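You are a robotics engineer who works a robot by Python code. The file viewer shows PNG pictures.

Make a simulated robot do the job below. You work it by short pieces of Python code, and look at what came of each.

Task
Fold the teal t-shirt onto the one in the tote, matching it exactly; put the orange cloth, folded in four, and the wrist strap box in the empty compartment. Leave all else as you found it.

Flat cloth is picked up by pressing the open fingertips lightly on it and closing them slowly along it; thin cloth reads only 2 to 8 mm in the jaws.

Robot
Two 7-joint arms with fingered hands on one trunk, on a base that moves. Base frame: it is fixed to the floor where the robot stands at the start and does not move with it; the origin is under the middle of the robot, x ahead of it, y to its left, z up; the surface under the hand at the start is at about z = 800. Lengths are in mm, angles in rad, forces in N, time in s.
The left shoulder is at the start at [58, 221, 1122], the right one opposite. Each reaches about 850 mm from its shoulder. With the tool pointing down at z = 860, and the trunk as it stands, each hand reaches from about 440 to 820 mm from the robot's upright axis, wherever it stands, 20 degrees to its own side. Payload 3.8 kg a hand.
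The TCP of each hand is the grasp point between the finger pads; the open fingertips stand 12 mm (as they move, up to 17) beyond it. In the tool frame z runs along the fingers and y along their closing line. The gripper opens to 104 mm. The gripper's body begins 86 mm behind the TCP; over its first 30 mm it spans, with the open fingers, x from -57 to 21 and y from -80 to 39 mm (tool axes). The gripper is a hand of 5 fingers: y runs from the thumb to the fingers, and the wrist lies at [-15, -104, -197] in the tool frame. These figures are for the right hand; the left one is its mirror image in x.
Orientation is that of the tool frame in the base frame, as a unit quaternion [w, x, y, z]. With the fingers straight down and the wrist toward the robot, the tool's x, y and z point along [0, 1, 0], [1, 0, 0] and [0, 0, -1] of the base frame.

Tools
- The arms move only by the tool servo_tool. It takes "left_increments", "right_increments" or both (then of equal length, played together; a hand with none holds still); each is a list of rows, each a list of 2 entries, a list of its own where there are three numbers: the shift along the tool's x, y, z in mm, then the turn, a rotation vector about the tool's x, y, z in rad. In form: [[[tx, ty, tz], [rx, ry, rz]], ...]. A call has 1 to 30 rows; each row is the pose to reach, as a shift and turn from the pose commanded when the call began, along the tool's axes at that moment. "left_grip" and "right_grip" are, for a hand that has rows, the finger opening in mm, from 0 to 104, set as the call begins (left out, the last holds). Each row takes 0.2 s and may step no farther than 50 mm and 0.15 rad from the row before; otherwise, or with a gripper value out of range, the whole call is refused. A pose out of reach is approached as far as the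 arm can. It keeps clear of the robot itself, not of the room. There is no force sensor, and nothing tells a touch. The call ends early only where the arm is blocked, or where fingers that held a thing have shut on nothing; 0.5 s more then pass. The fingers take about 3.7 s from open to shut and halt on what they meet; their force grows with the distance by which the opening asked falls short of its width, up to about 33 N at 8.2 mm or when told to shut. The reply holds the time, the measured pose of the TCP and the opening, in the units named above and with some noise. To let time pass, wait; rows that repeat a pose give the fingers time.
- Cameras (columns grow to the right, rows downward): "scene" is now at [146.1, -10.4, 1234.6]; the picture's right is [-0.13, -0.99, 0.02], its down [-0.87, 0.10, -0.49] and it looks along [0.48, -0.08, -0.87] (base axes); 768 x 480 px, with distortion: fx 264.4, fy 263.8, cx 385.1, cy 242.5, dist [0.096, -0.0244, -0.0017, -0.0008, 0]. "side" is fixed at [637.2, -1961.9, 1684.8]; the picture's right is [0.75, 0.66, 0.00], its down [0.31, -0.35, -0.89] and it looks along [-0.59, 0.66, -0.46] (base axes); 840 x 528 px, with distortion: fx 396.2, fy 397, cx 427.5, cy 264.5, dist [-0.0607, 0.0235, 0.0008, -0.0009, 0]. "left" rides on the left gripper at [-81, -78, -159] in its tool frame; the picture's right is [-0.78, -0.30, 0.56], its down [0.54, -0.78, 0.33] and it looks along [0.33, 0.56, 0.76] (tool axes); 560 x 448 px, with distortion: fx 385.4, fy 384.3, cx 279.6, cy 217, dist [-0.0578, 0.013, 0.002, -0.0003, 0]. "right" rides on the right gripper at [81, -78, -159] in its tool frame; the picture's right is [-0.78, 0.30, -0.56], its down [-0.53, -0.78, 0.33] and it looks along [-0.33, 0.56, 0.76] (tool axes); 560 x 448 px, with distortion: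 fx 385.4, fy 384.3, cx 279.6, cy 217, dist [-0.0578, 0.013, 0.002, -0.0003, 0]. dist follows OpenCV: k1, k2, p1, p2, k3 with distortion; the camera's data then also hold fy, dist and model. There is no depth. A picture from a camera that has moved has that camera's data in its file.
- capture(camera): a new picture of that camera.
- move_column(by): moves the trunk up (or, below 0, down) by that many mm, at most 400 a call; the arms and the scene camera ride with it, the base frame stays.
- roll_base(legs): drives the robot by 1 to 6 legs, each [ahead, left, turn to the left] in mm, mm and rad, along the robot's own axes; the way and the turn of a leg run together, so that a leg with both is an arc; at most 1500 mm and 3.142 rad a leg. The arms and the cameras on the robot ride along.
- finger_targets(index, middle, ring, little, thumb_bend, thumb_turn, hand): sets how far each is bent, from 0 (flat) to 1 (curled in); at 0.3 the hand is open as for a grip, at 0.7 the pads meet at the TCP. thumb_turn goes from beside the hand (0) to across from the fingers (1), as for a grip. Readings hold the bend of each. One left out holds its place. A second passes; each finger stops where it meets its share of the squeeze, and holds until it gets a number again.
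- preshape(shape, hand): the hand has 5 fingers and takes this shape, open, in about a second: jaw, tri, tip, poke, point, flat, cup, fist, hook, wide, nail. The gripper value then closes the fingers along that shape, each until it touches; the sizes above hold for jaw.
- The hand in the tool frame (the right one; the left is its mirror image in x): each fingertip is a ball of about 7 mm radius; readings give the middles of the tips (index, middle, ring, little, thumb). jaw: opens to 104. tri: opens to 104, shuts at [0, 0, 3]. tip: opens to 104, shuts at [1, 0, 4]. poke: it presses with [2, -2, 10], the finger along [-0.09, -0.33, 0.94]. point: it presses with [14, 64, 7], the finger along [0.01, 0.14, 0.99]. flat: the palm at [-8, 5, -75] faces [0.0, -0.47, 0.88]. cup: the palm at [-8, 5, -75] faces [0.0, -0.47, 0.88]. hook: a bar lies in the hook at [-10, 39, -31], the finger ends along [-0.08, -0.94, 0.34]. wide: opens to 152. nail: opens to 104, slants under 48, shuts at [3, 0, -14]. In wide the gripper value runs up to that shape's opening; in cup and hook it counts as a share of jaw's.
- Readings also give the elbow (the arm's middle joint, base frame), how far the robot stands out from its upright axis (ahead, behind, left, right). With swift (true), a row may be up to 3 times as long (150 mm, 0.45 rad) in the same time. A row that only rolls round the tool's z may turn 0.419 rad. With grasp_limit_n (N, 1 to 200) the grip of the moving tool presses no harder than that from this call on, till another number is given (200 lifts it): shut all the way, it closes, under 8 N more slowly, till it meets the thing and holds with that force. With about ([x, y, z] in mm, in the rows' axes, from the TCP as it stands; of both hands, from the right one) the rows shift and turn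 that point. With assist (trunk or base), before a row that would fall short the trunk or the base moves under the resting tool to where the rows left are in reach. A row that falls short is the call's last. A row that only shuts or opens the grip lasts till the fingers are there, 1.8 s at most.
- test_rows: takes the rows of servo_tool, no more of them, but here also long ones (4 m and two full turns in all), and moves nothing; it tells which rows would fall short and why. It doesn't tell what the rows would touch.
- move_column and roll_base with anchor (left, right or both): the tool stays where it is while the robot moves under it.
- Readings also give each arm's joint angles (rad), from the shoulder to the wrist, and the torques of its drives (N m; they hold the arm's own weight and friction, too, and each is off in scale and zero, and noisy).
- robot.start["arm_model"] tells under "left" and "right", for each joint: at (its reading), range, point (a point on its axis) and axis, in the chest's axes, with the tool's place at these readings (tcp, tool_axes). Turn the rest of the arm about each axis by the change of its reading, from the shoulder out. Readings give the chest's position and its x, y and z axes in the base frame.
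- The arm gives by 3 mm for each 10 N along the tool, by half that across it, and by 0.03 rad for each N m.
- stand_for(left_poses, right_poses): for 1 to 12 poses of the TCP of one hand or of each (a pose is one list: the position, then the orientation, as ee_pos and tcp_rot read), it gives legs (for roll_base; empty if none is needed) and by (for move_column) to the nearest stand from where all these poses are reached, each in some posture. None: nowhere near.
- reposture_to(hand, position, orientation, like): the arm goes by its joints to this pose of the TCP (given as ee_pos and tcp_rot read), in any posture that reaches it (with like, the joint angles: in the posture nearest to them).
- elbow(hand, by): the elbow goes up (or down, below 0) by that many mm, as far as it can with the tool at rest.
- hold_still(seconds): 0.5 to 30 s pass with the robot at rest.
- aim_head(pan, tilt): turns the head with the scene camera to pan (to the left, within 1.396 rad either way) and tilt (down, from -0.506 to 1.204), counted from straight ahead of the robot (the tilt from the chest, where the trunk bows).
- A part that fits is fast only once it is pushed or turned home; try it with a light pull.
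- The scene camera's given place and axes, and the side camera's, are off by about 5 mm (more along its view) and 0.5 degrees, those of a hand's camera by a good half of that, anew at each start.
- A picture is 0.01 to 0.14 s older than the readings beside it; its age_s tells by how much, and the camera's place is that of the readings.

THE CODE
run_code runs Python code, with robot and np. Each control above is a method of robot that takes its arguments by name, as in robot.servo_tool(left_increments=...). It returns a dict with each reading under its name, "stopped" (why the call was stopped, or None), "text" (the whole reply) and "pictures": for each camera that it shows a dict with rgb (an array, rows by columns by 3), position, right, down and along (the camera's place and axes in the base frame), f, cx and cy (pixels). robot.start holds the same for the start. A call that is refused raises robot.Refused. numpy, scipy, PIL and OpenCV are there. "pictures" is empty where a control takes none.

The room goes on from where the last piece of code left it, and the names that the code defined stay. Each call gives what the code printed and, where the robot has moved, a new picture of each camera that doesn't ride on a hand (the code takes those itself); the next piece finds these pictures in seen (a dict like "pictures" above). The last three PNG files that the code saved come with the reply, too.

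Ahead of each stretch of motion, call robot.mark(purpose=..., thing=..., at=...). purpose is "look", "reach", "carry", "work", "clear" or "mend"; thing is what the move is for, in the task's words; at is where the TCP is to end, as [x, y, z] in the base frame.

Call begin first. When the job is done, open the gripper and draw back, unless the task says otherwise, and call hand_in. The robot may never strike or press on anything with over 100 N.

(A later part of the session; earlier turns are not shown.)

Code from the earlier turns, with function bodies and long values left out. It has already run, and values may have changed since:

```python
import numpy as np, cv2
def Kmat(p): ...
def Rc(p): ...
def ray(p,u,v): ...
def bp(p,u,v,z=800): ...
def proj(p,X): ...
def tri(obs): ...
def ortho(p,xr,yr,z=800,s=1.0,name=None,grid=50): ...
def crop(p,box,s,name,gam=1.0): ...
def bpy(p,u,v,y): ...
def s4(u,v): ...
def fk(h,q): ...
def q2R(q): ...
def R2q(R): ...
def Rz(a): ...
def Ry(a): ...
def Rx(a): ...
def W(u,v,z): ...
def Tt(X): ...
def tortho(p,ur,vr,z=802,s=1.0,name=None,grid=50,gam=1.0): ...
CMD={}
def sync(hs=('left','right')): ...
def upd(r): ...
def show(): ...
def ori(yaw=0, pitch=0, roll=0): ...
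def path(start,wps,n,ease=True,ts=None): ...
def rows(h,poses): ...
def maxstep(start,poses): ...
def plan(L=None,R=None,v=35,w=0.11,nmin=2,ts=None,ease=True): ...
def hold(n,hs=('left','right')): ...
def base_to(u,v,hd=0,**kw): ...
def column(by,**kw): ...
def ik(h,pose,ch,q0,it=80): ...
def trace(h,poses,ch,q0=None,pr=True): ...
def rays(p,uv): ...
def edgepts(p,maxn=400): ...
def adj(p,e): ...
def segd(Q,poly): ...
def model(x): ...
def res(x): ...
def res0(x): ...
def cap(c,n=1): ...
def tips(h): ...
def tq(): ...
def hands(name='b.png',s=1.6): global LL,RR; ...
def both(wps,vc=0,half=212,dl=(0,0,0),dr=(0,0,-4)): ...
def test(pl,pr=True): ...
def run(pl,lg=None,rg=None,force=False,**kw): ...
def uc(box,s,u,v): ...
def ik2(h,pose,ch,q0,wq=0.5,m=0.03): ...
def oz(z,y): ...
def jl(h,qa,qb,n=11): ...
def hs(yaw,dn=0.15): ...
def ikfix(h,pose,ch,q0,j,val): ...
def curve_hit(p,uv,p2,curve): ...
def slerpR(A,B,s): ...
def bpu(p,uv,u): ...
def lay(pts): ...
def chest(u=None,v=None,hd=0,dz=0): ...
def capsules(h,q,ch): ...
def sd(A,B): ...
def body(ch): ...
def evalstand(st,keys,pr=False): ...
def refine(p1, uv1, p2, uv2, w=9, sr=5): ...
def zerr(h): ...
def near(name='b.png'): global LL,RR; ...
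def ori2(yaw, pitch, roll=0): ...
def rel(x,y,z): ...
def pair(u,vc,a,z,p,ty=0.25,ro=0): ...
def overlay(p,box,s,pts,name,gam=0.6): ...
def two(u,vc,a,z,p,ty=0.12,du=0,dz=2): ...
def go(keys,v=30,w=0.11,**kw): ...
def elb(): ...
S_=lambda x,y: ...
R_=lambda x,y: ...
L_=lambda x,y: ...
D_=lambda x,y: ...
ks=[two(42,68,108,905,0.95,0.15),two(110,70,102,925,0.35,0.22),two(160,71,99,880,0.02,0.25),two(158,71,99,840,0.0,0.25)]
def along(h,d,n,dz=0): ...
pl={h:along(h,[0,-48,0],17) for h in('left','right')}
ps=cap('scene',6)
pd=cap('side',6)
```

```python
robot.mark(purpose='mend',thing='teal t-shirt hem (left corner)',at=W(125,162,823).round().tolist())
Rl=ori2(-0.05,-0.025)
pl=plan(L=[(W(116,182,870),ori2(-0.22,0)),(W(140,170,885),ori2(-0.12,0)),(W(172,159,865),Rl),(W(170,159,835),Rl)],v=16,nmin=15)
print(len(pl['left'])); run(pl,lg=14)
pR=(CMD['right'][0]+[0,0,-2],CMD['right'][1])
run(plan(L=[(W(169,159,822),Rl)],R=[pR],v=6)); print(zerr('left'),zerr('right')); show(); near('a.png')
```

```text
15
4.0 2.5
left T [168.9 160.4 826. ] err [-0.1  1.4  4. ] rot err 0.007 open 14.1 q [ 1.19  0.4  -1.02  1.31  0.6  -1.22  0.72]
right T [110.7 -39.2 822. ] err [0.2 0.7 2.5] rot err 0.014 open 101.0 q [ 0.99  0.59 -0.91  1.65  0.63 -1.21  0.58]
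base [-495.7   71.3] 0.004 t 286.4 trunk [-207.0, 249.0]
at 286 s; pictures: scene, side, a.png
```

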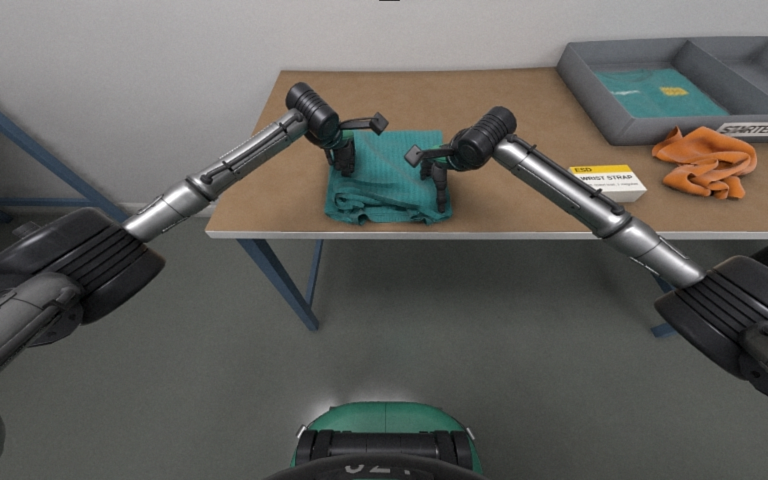

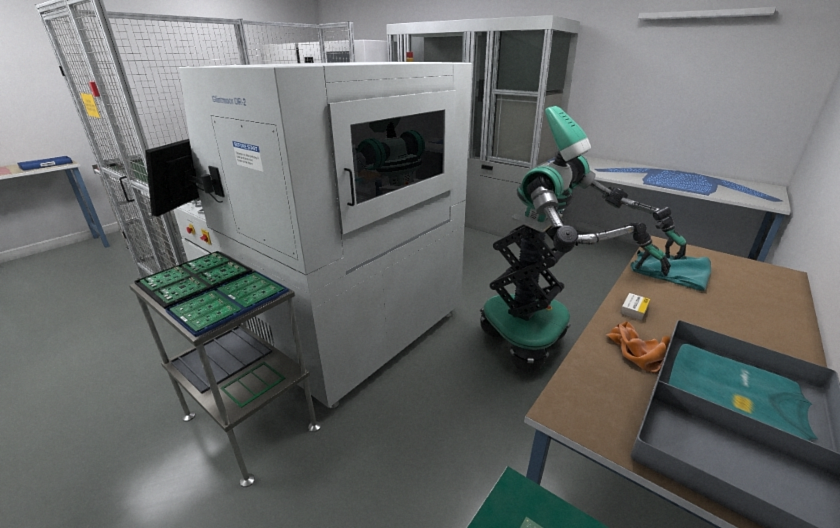

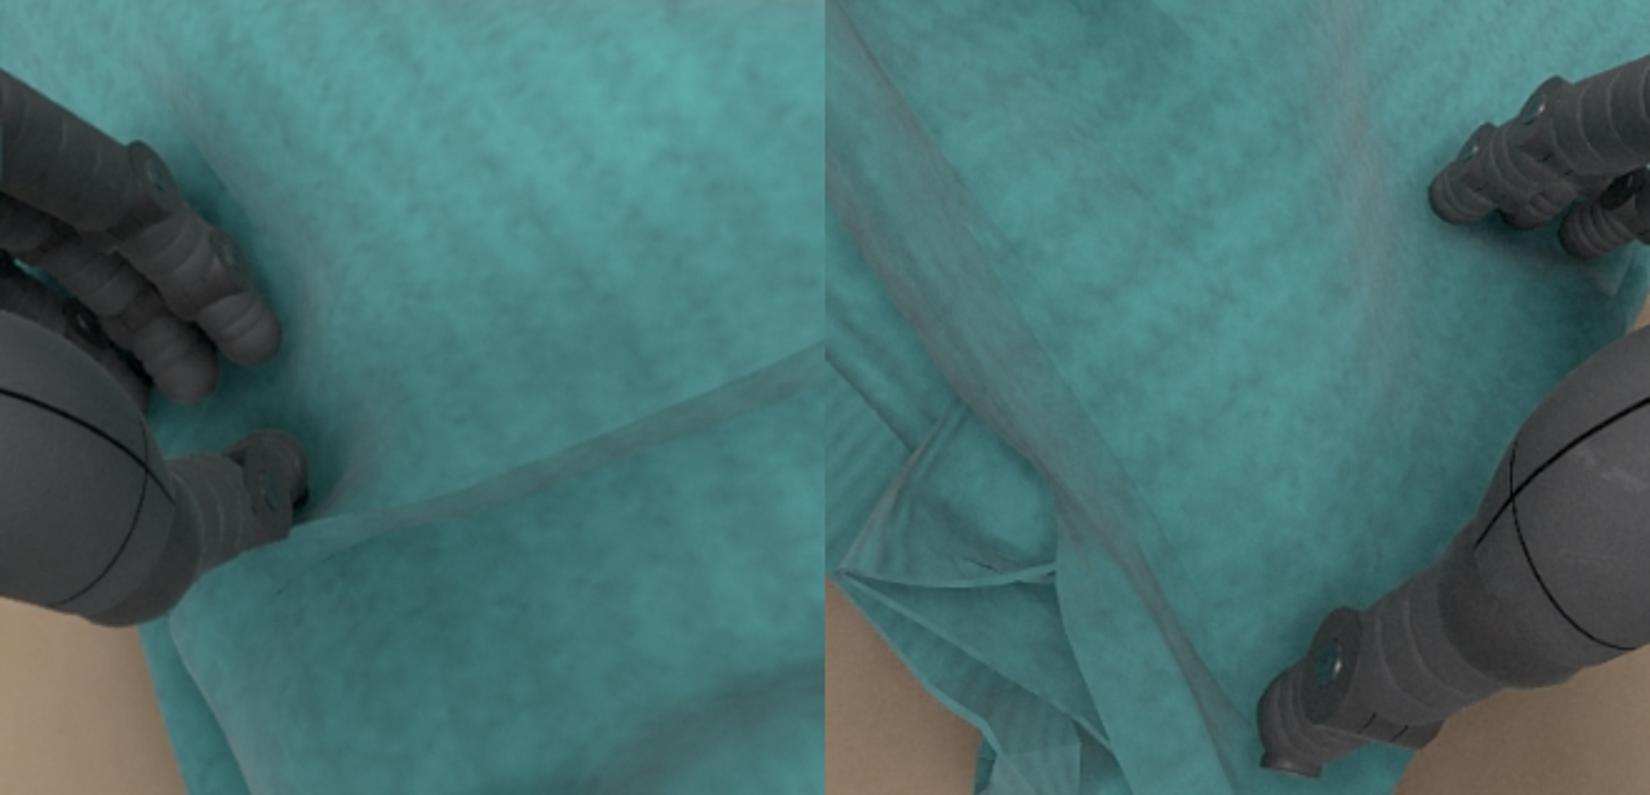

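```python
pl={'left':[CMD['left']]+along('left',[0,-43,0],18,dz=1.5)}
run(pl,lg=104); show(); print(tips('left'))
ps=cap('scene',6); pd=cap('side',6)
crop(ps,(320,110,460,235),8,'a.png',0.7)
tortho(pd,(-20,450),(-150,300),825,2,'c.png',gam=0.7)
hands('b.png')
```

```text
left T [125.6 163.4 826.4] err [-0.5  2.2  1.8] rot err 0.007 open 89.9 q [ 1.13  0.51 -1.04  1.55  0.59 -1.29  0.82]
right T [110.8 -39.7 821.6] err [0.3 0.2 2.1] rot err 0.014 open 100.6 q [ 0.99  0.59 -0.91  1.65  0.63 -1.21  0.58]
base [-495.7   71.3] 0.004 t 291.5 trunk [-207.0, 249.0]
[[175.  155.  820.1]
 [186.2 171.6 822.1]
 [187.6 188.3 825.2]
 [183.6 204.  844.1]
 [ 70.7 165.6 825.2]]
at 298 s; pictures: scene, side, a.png, c.png, b.png
```

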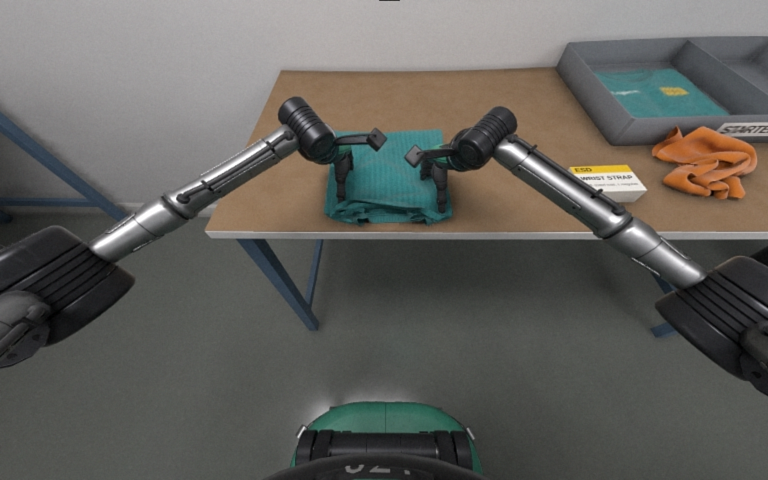

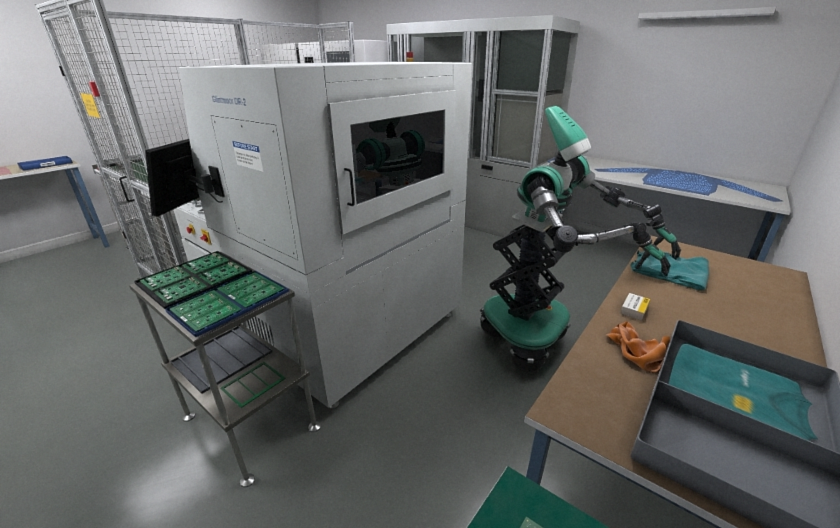

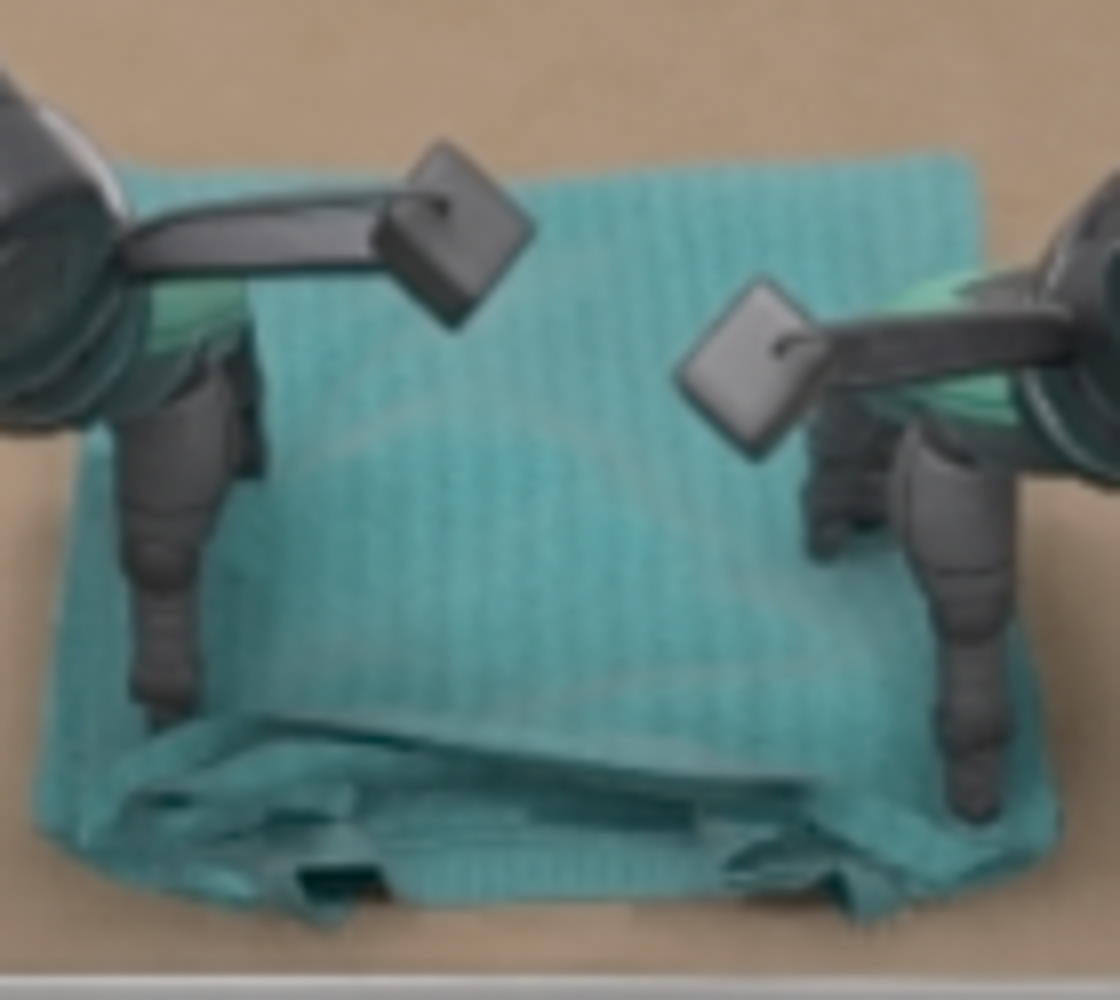

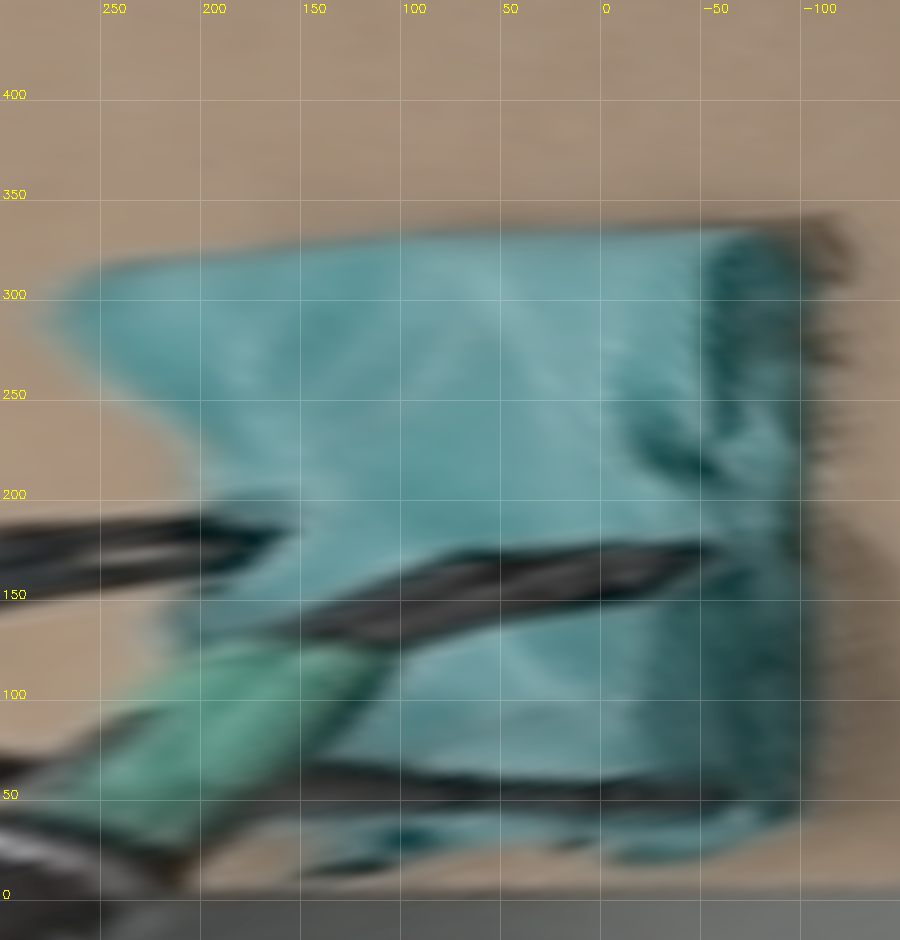

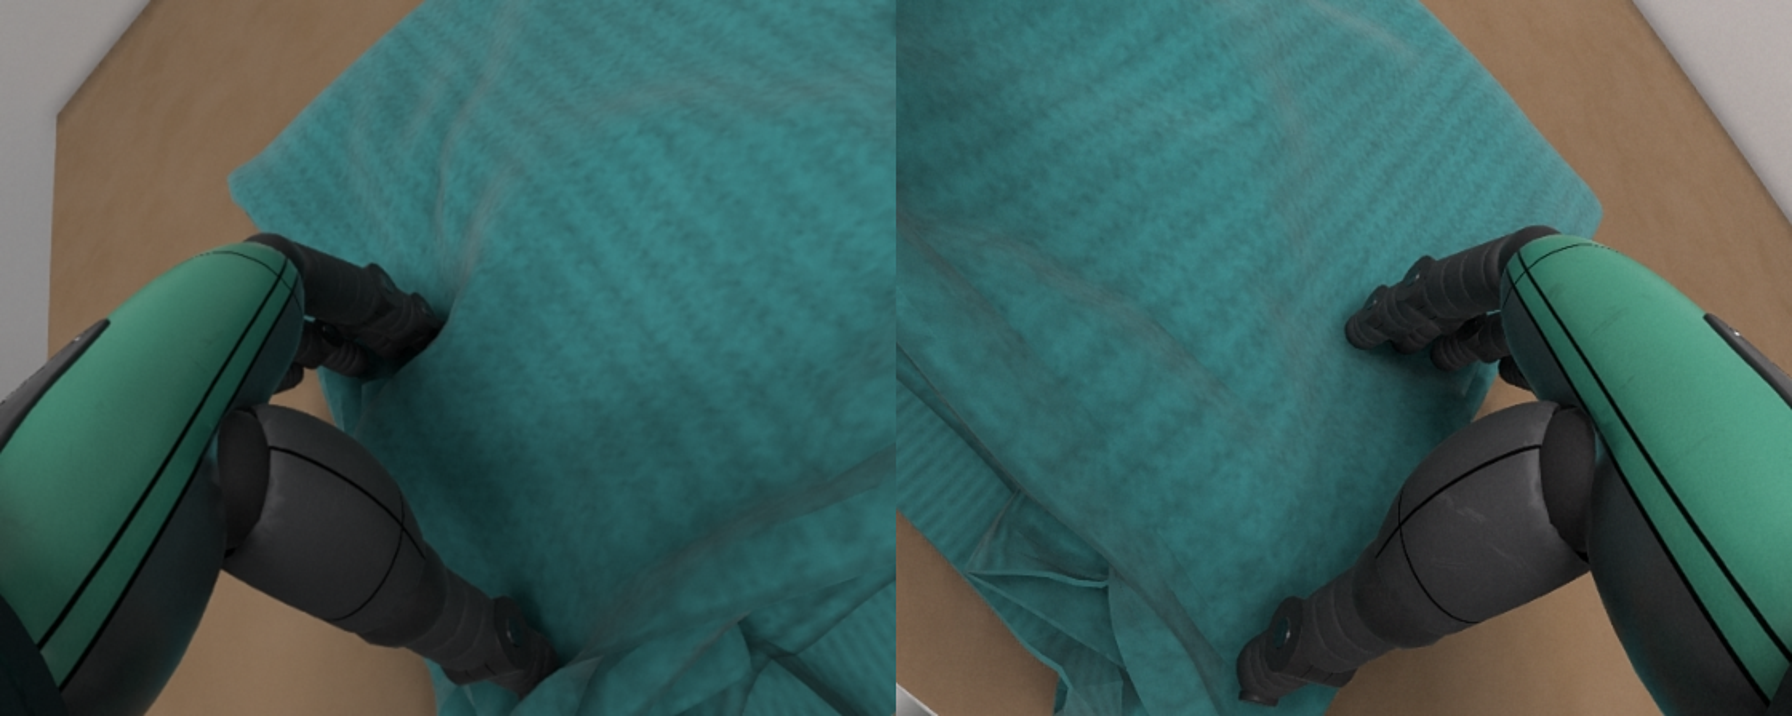

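```python
robot.mark(purpose='work',thing='teal t-shirt (draw to the table edge)',at=W(30,62,823).round().tolist())
def shift(d,hs=('left','right'),n=None,v=8,dl=None):
    D=W(*d)-W(0,0,0)
    return plan(L=[(CMD['left'][0]+D,CMD['left'][1])] if 'left' in hs else None,R=[(CMD['right'][0]+D,CMD['right'][1])] if 'right' in hs else None,v=v,nmin=n or 2)
run(shift((-20,0,-1),v=6)); show()
ps2=cap('scene',6); pd=cap('side',6)
crop(ps2,(320,110,460,245),8,'a.png',0.7)
tortho(pd,(-20,450),(-150,300),825,2,'c.png',gam=0.7)
hands('b.png')
```

```text
left T [106.6 163.  825.7] err [0.5 1.9 2.1] rot err 0.01 open 99.5 q [ 1.09  0.55 -1.04  1.64  0.57 -1.32  0.86]
right T [ 92.4 -40.5 821.3] err [ 1.9 -0.6  2.8] rot err 0.02 open 101.0 q [ 0.96  0.63 -0.91  1.74  0.61 -1.22  0.62]
base [-495.7   71.3] 0.004 t 299.7 trunk [-207.0, 249.0]
at 301 s; pictures: scene, side, a.png, c.png, b.png
```

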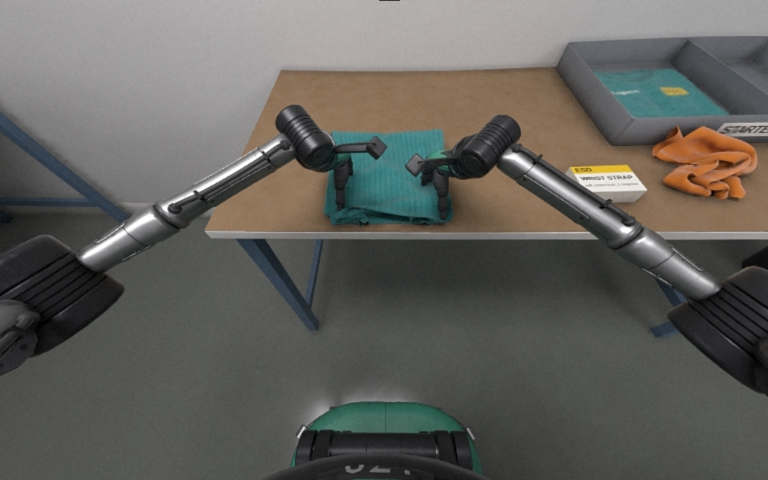

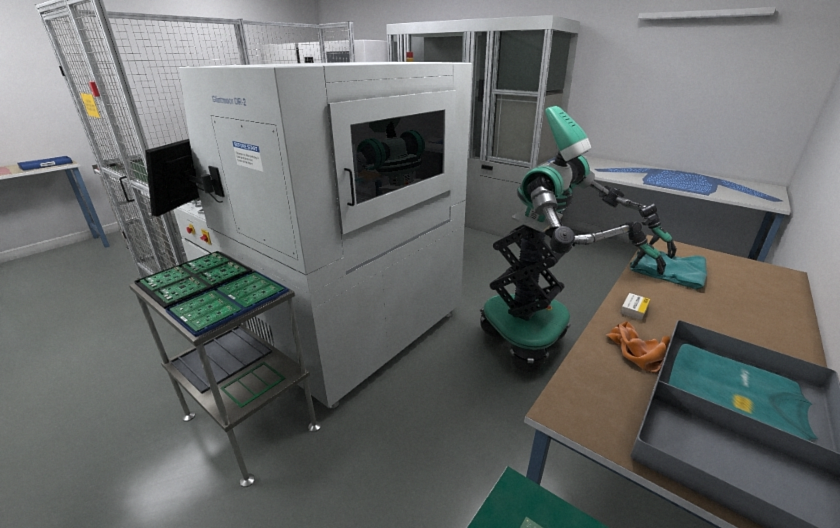

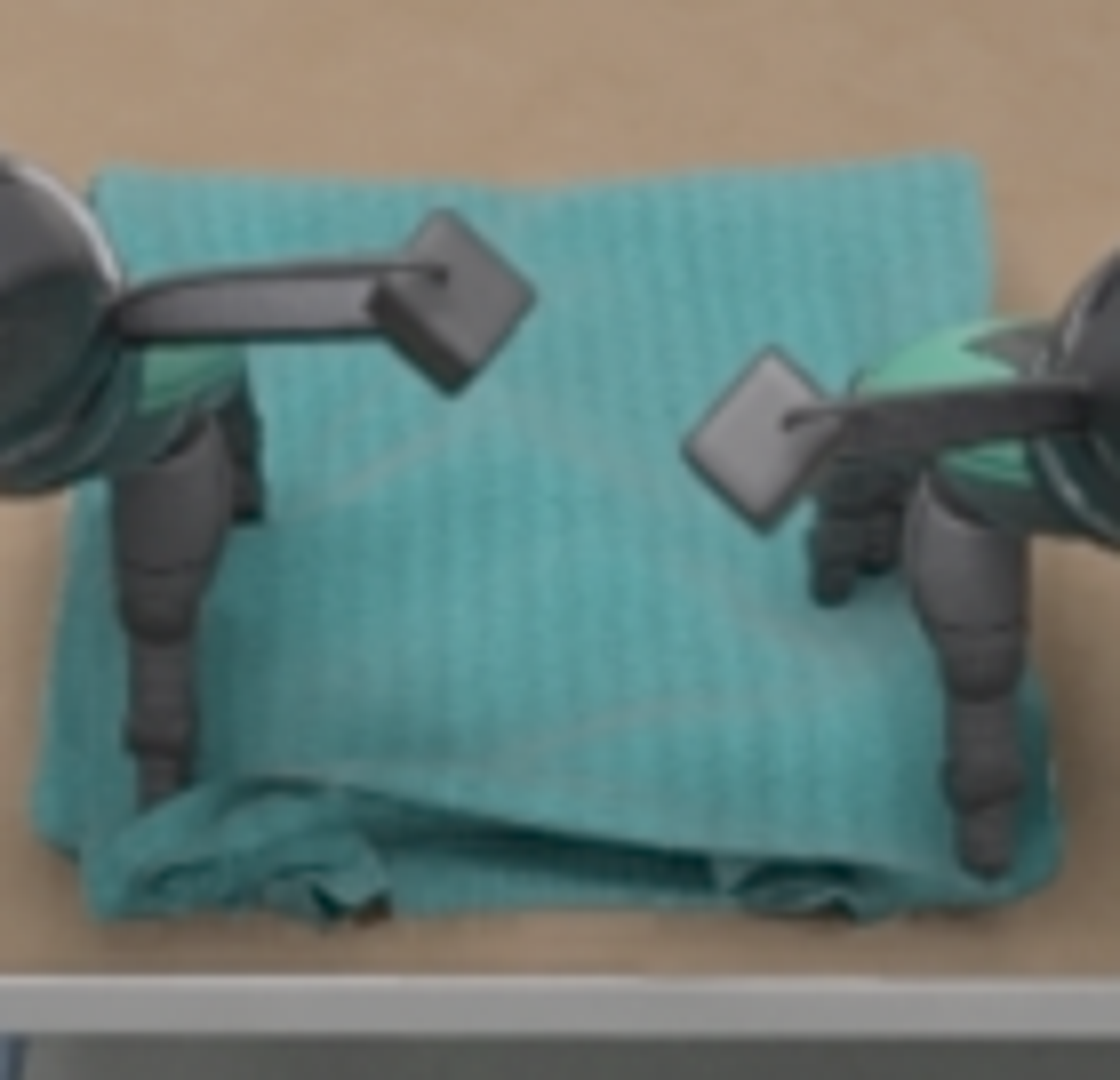

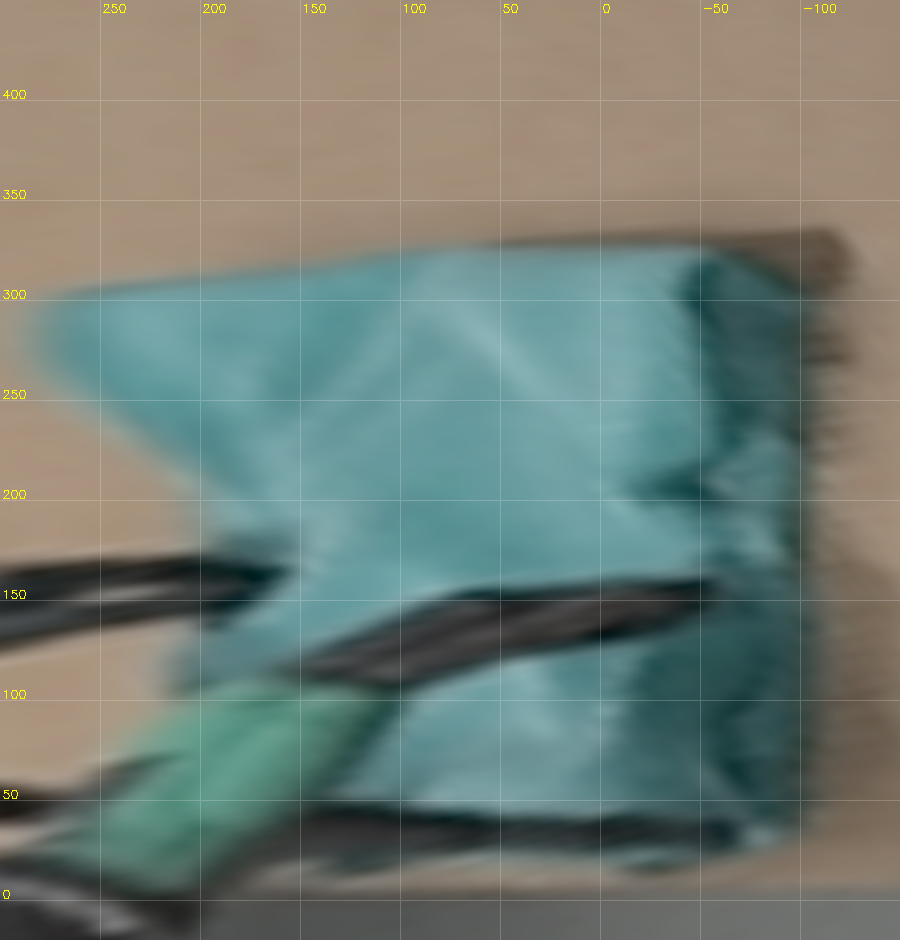

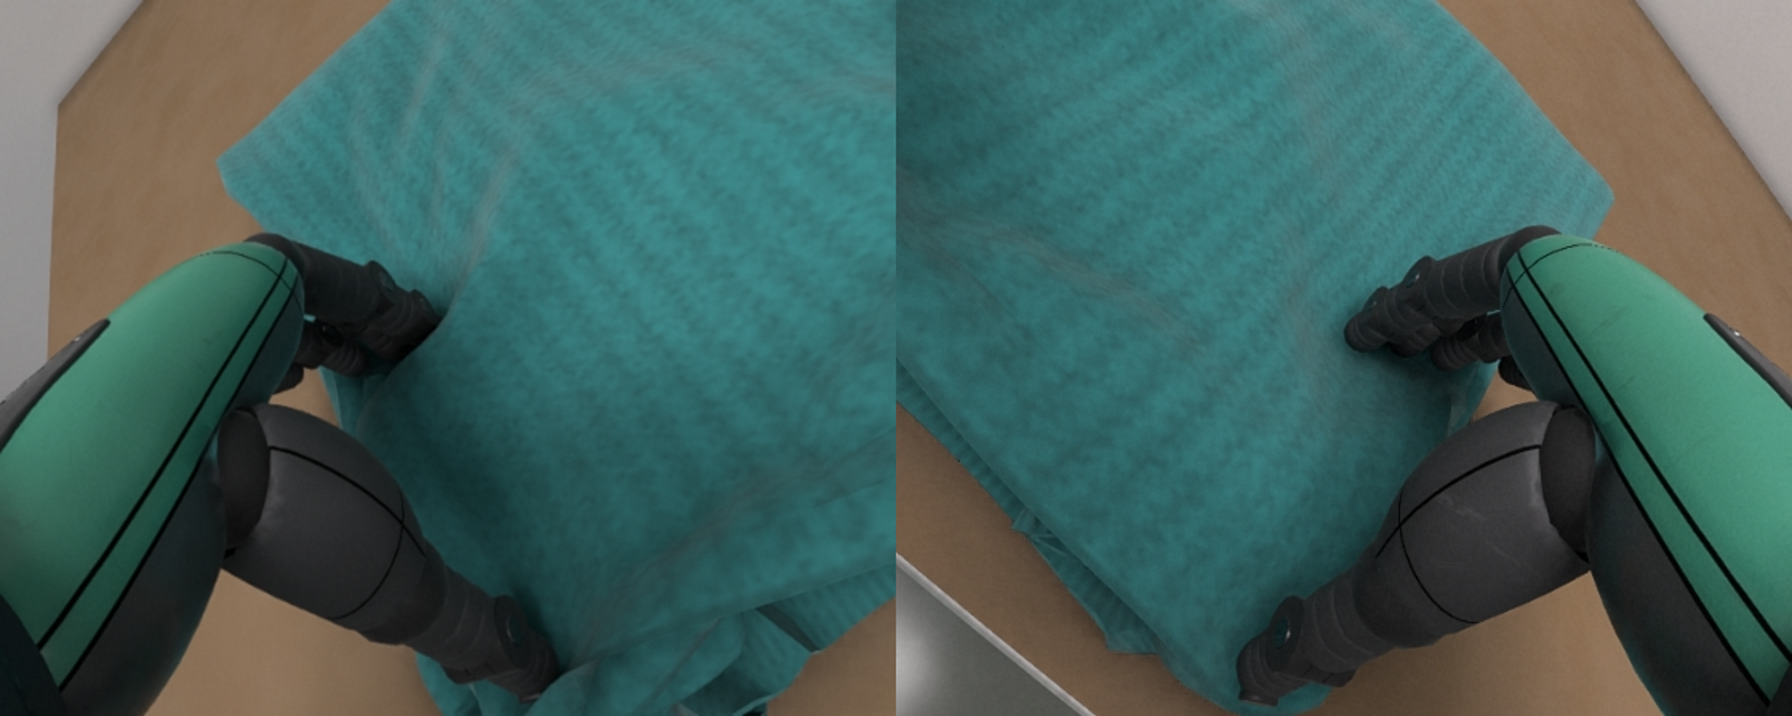

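```python
robot.mark(purpose='mend',thing='teal t-shirt (set the fold length)',at=W(185,62,823).round().tolist())
run(shift((45,0,0.5),v=9)); show()
ps2=cap('scene',6); pd=cap('side',6)
crop(ps2,(320,110,460,245),8,'a.png',0.7)
crop(pd,(620,220,740,310),10,'c.png',0.7)
hands('b.png')
```

```text
left T [149.3 163.  826.4] err [-1.8  1.9  2.3] rot err 0.008 open 101.0 q [ 1.16  0.45 -1.03  1.42  0.6  -1.25  0.76]
right T [133.6 -39.7 822. ] err [-1.9  0.2  3. ] rot err 0.012 open 94.7 q [ 1.03  0.54 -0.9   1.53  0.65 -1.18  0.52]
base [-495.7   71.3] 0.004 t 303.0 trunk [-207.0, 249.0]
at 311 s; pictures: scene, side, a.png, c.png, b.png
```

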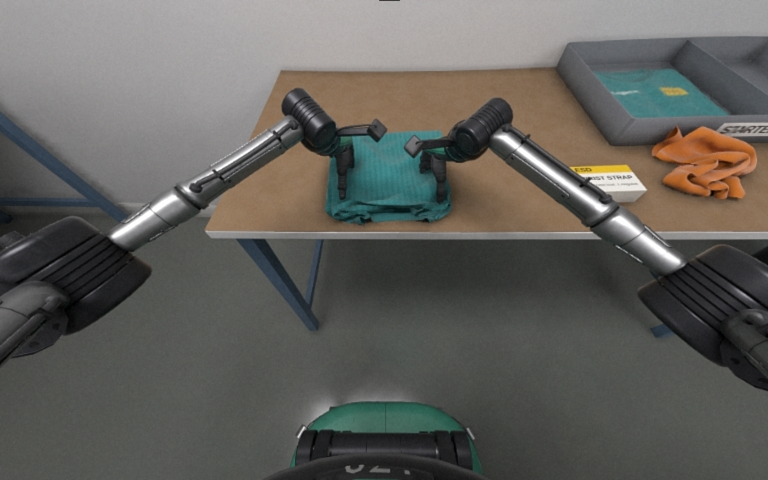

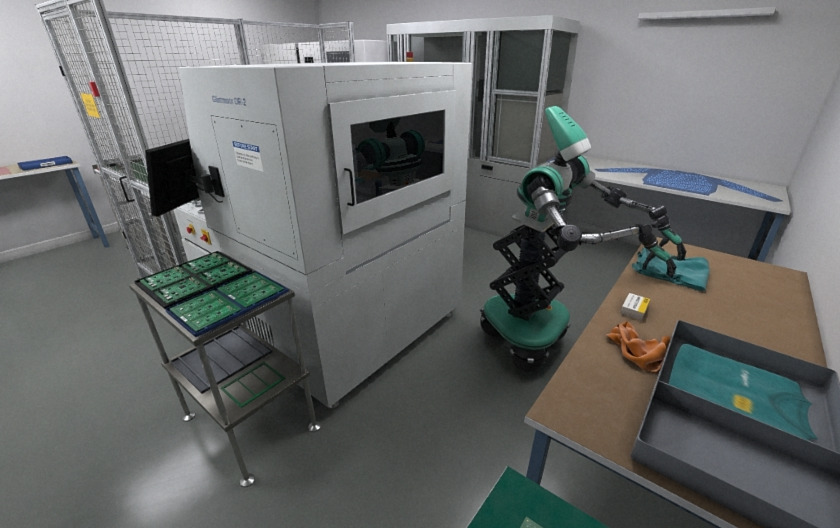

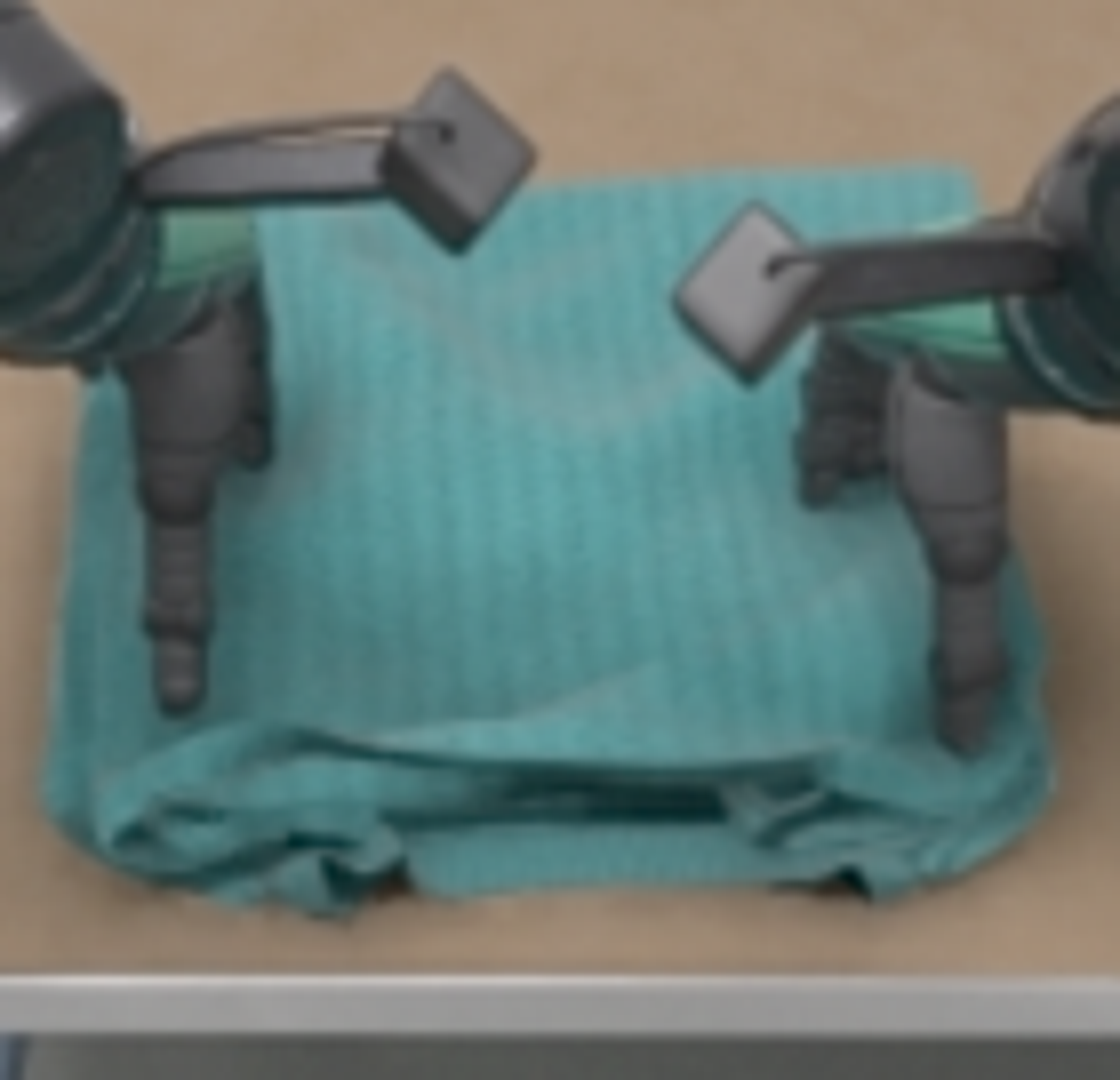

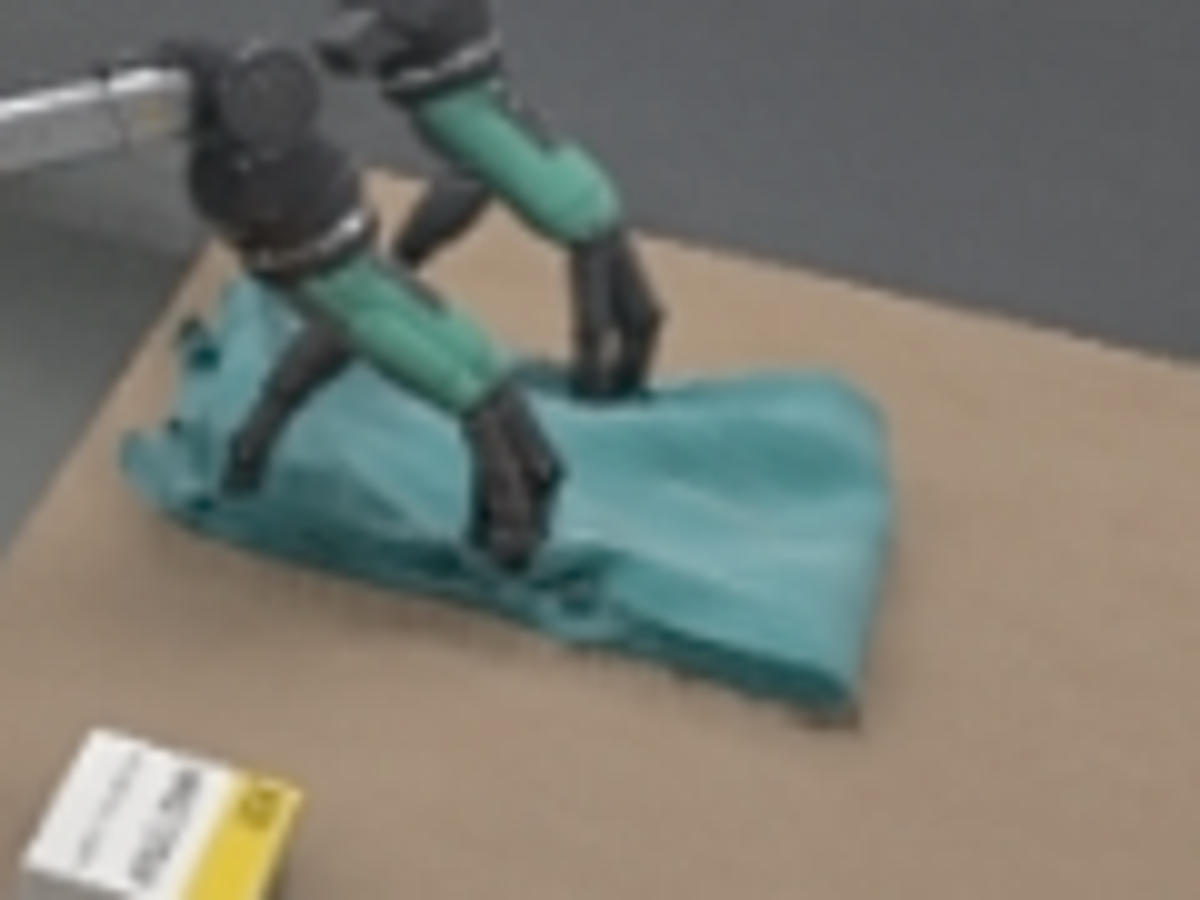

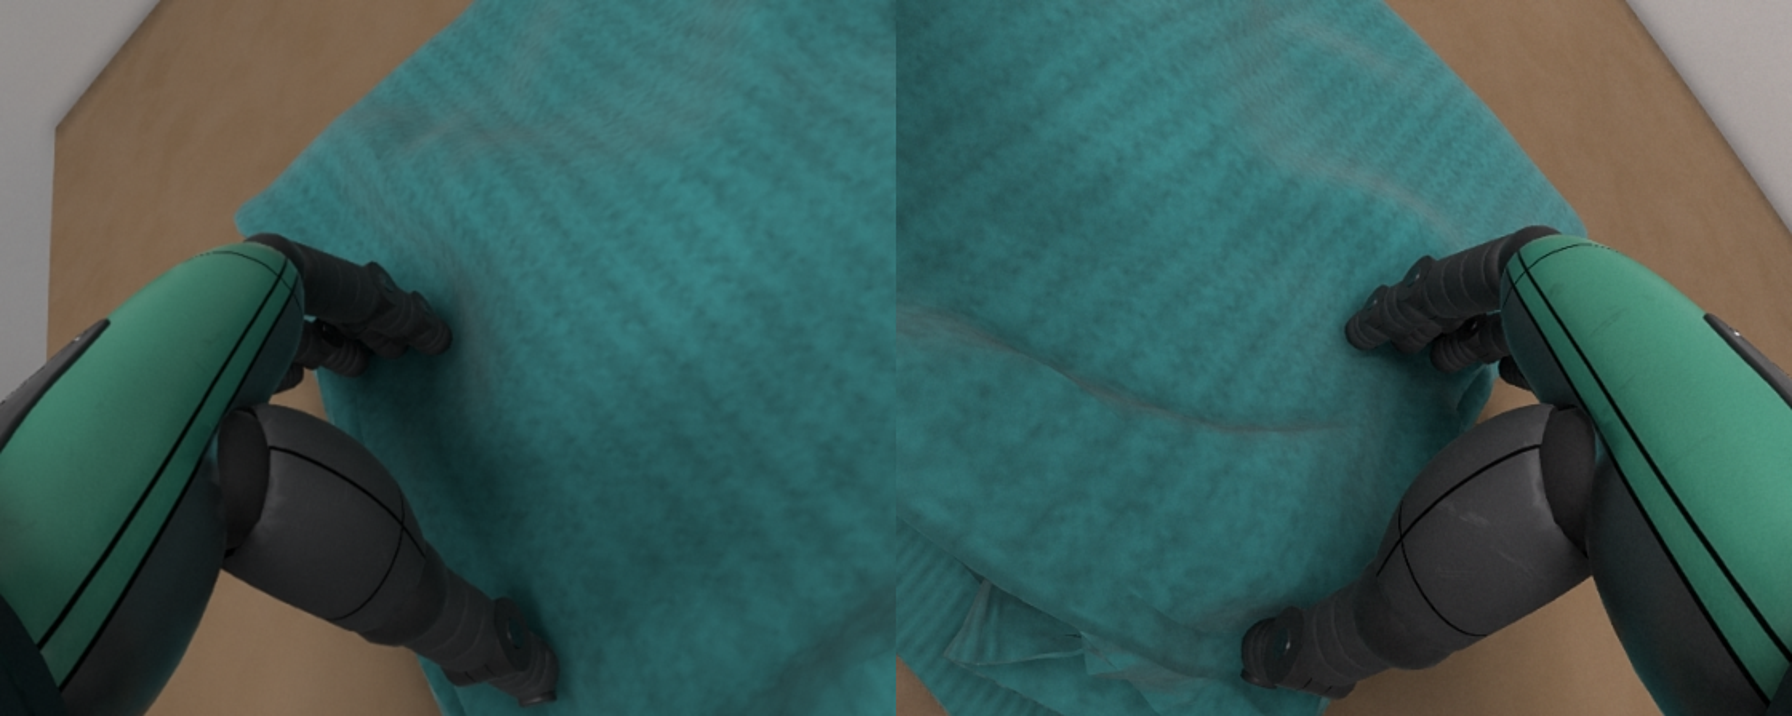

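```python
robot.mark(purpose='clear',thing='teal t-shirt',at=W(100,62,900).round().tolist())
ks=[(W(149,162,865),CMD['left'][1]),(W(110,175,905),ori2(-0.2,0.1))]; kr=[(W(135,-40,862),CMD['right'][1]),(W(110,-48,903),ori2(0.2,0.1))]
run(plan(L=ks,R=kr,v=22)); show()
ps2=cap('scene',6); pd=cap('side',6)
crop(ps2,(320,110,460,245),8,'a.png',0.7)
crop(pd,(620,220,740,310),10,'c.png',0.7)
hands('b.png')
```

```text
left T [109.2 176.3 904.9] err [-0.8  1.3 -0.1] rot err 0.005 open 104.0 q [ 1.15  0.66 -0.96  1.78  0.68 -1.3   0.7 ]
right T [109.9 -47.8 903.6] err [-0.1  0.2  0.6] rot err 0.006 open 101.8 q [ 1.07  0.65 -0.85  1.8   0.65 -1.32  0.65]
base [-495.7   71.3] 0.004 t 314.9 trunk [-207.0, 249.0]
at 315 s; pictures: scene, side, a.png, c.png, b.png
```

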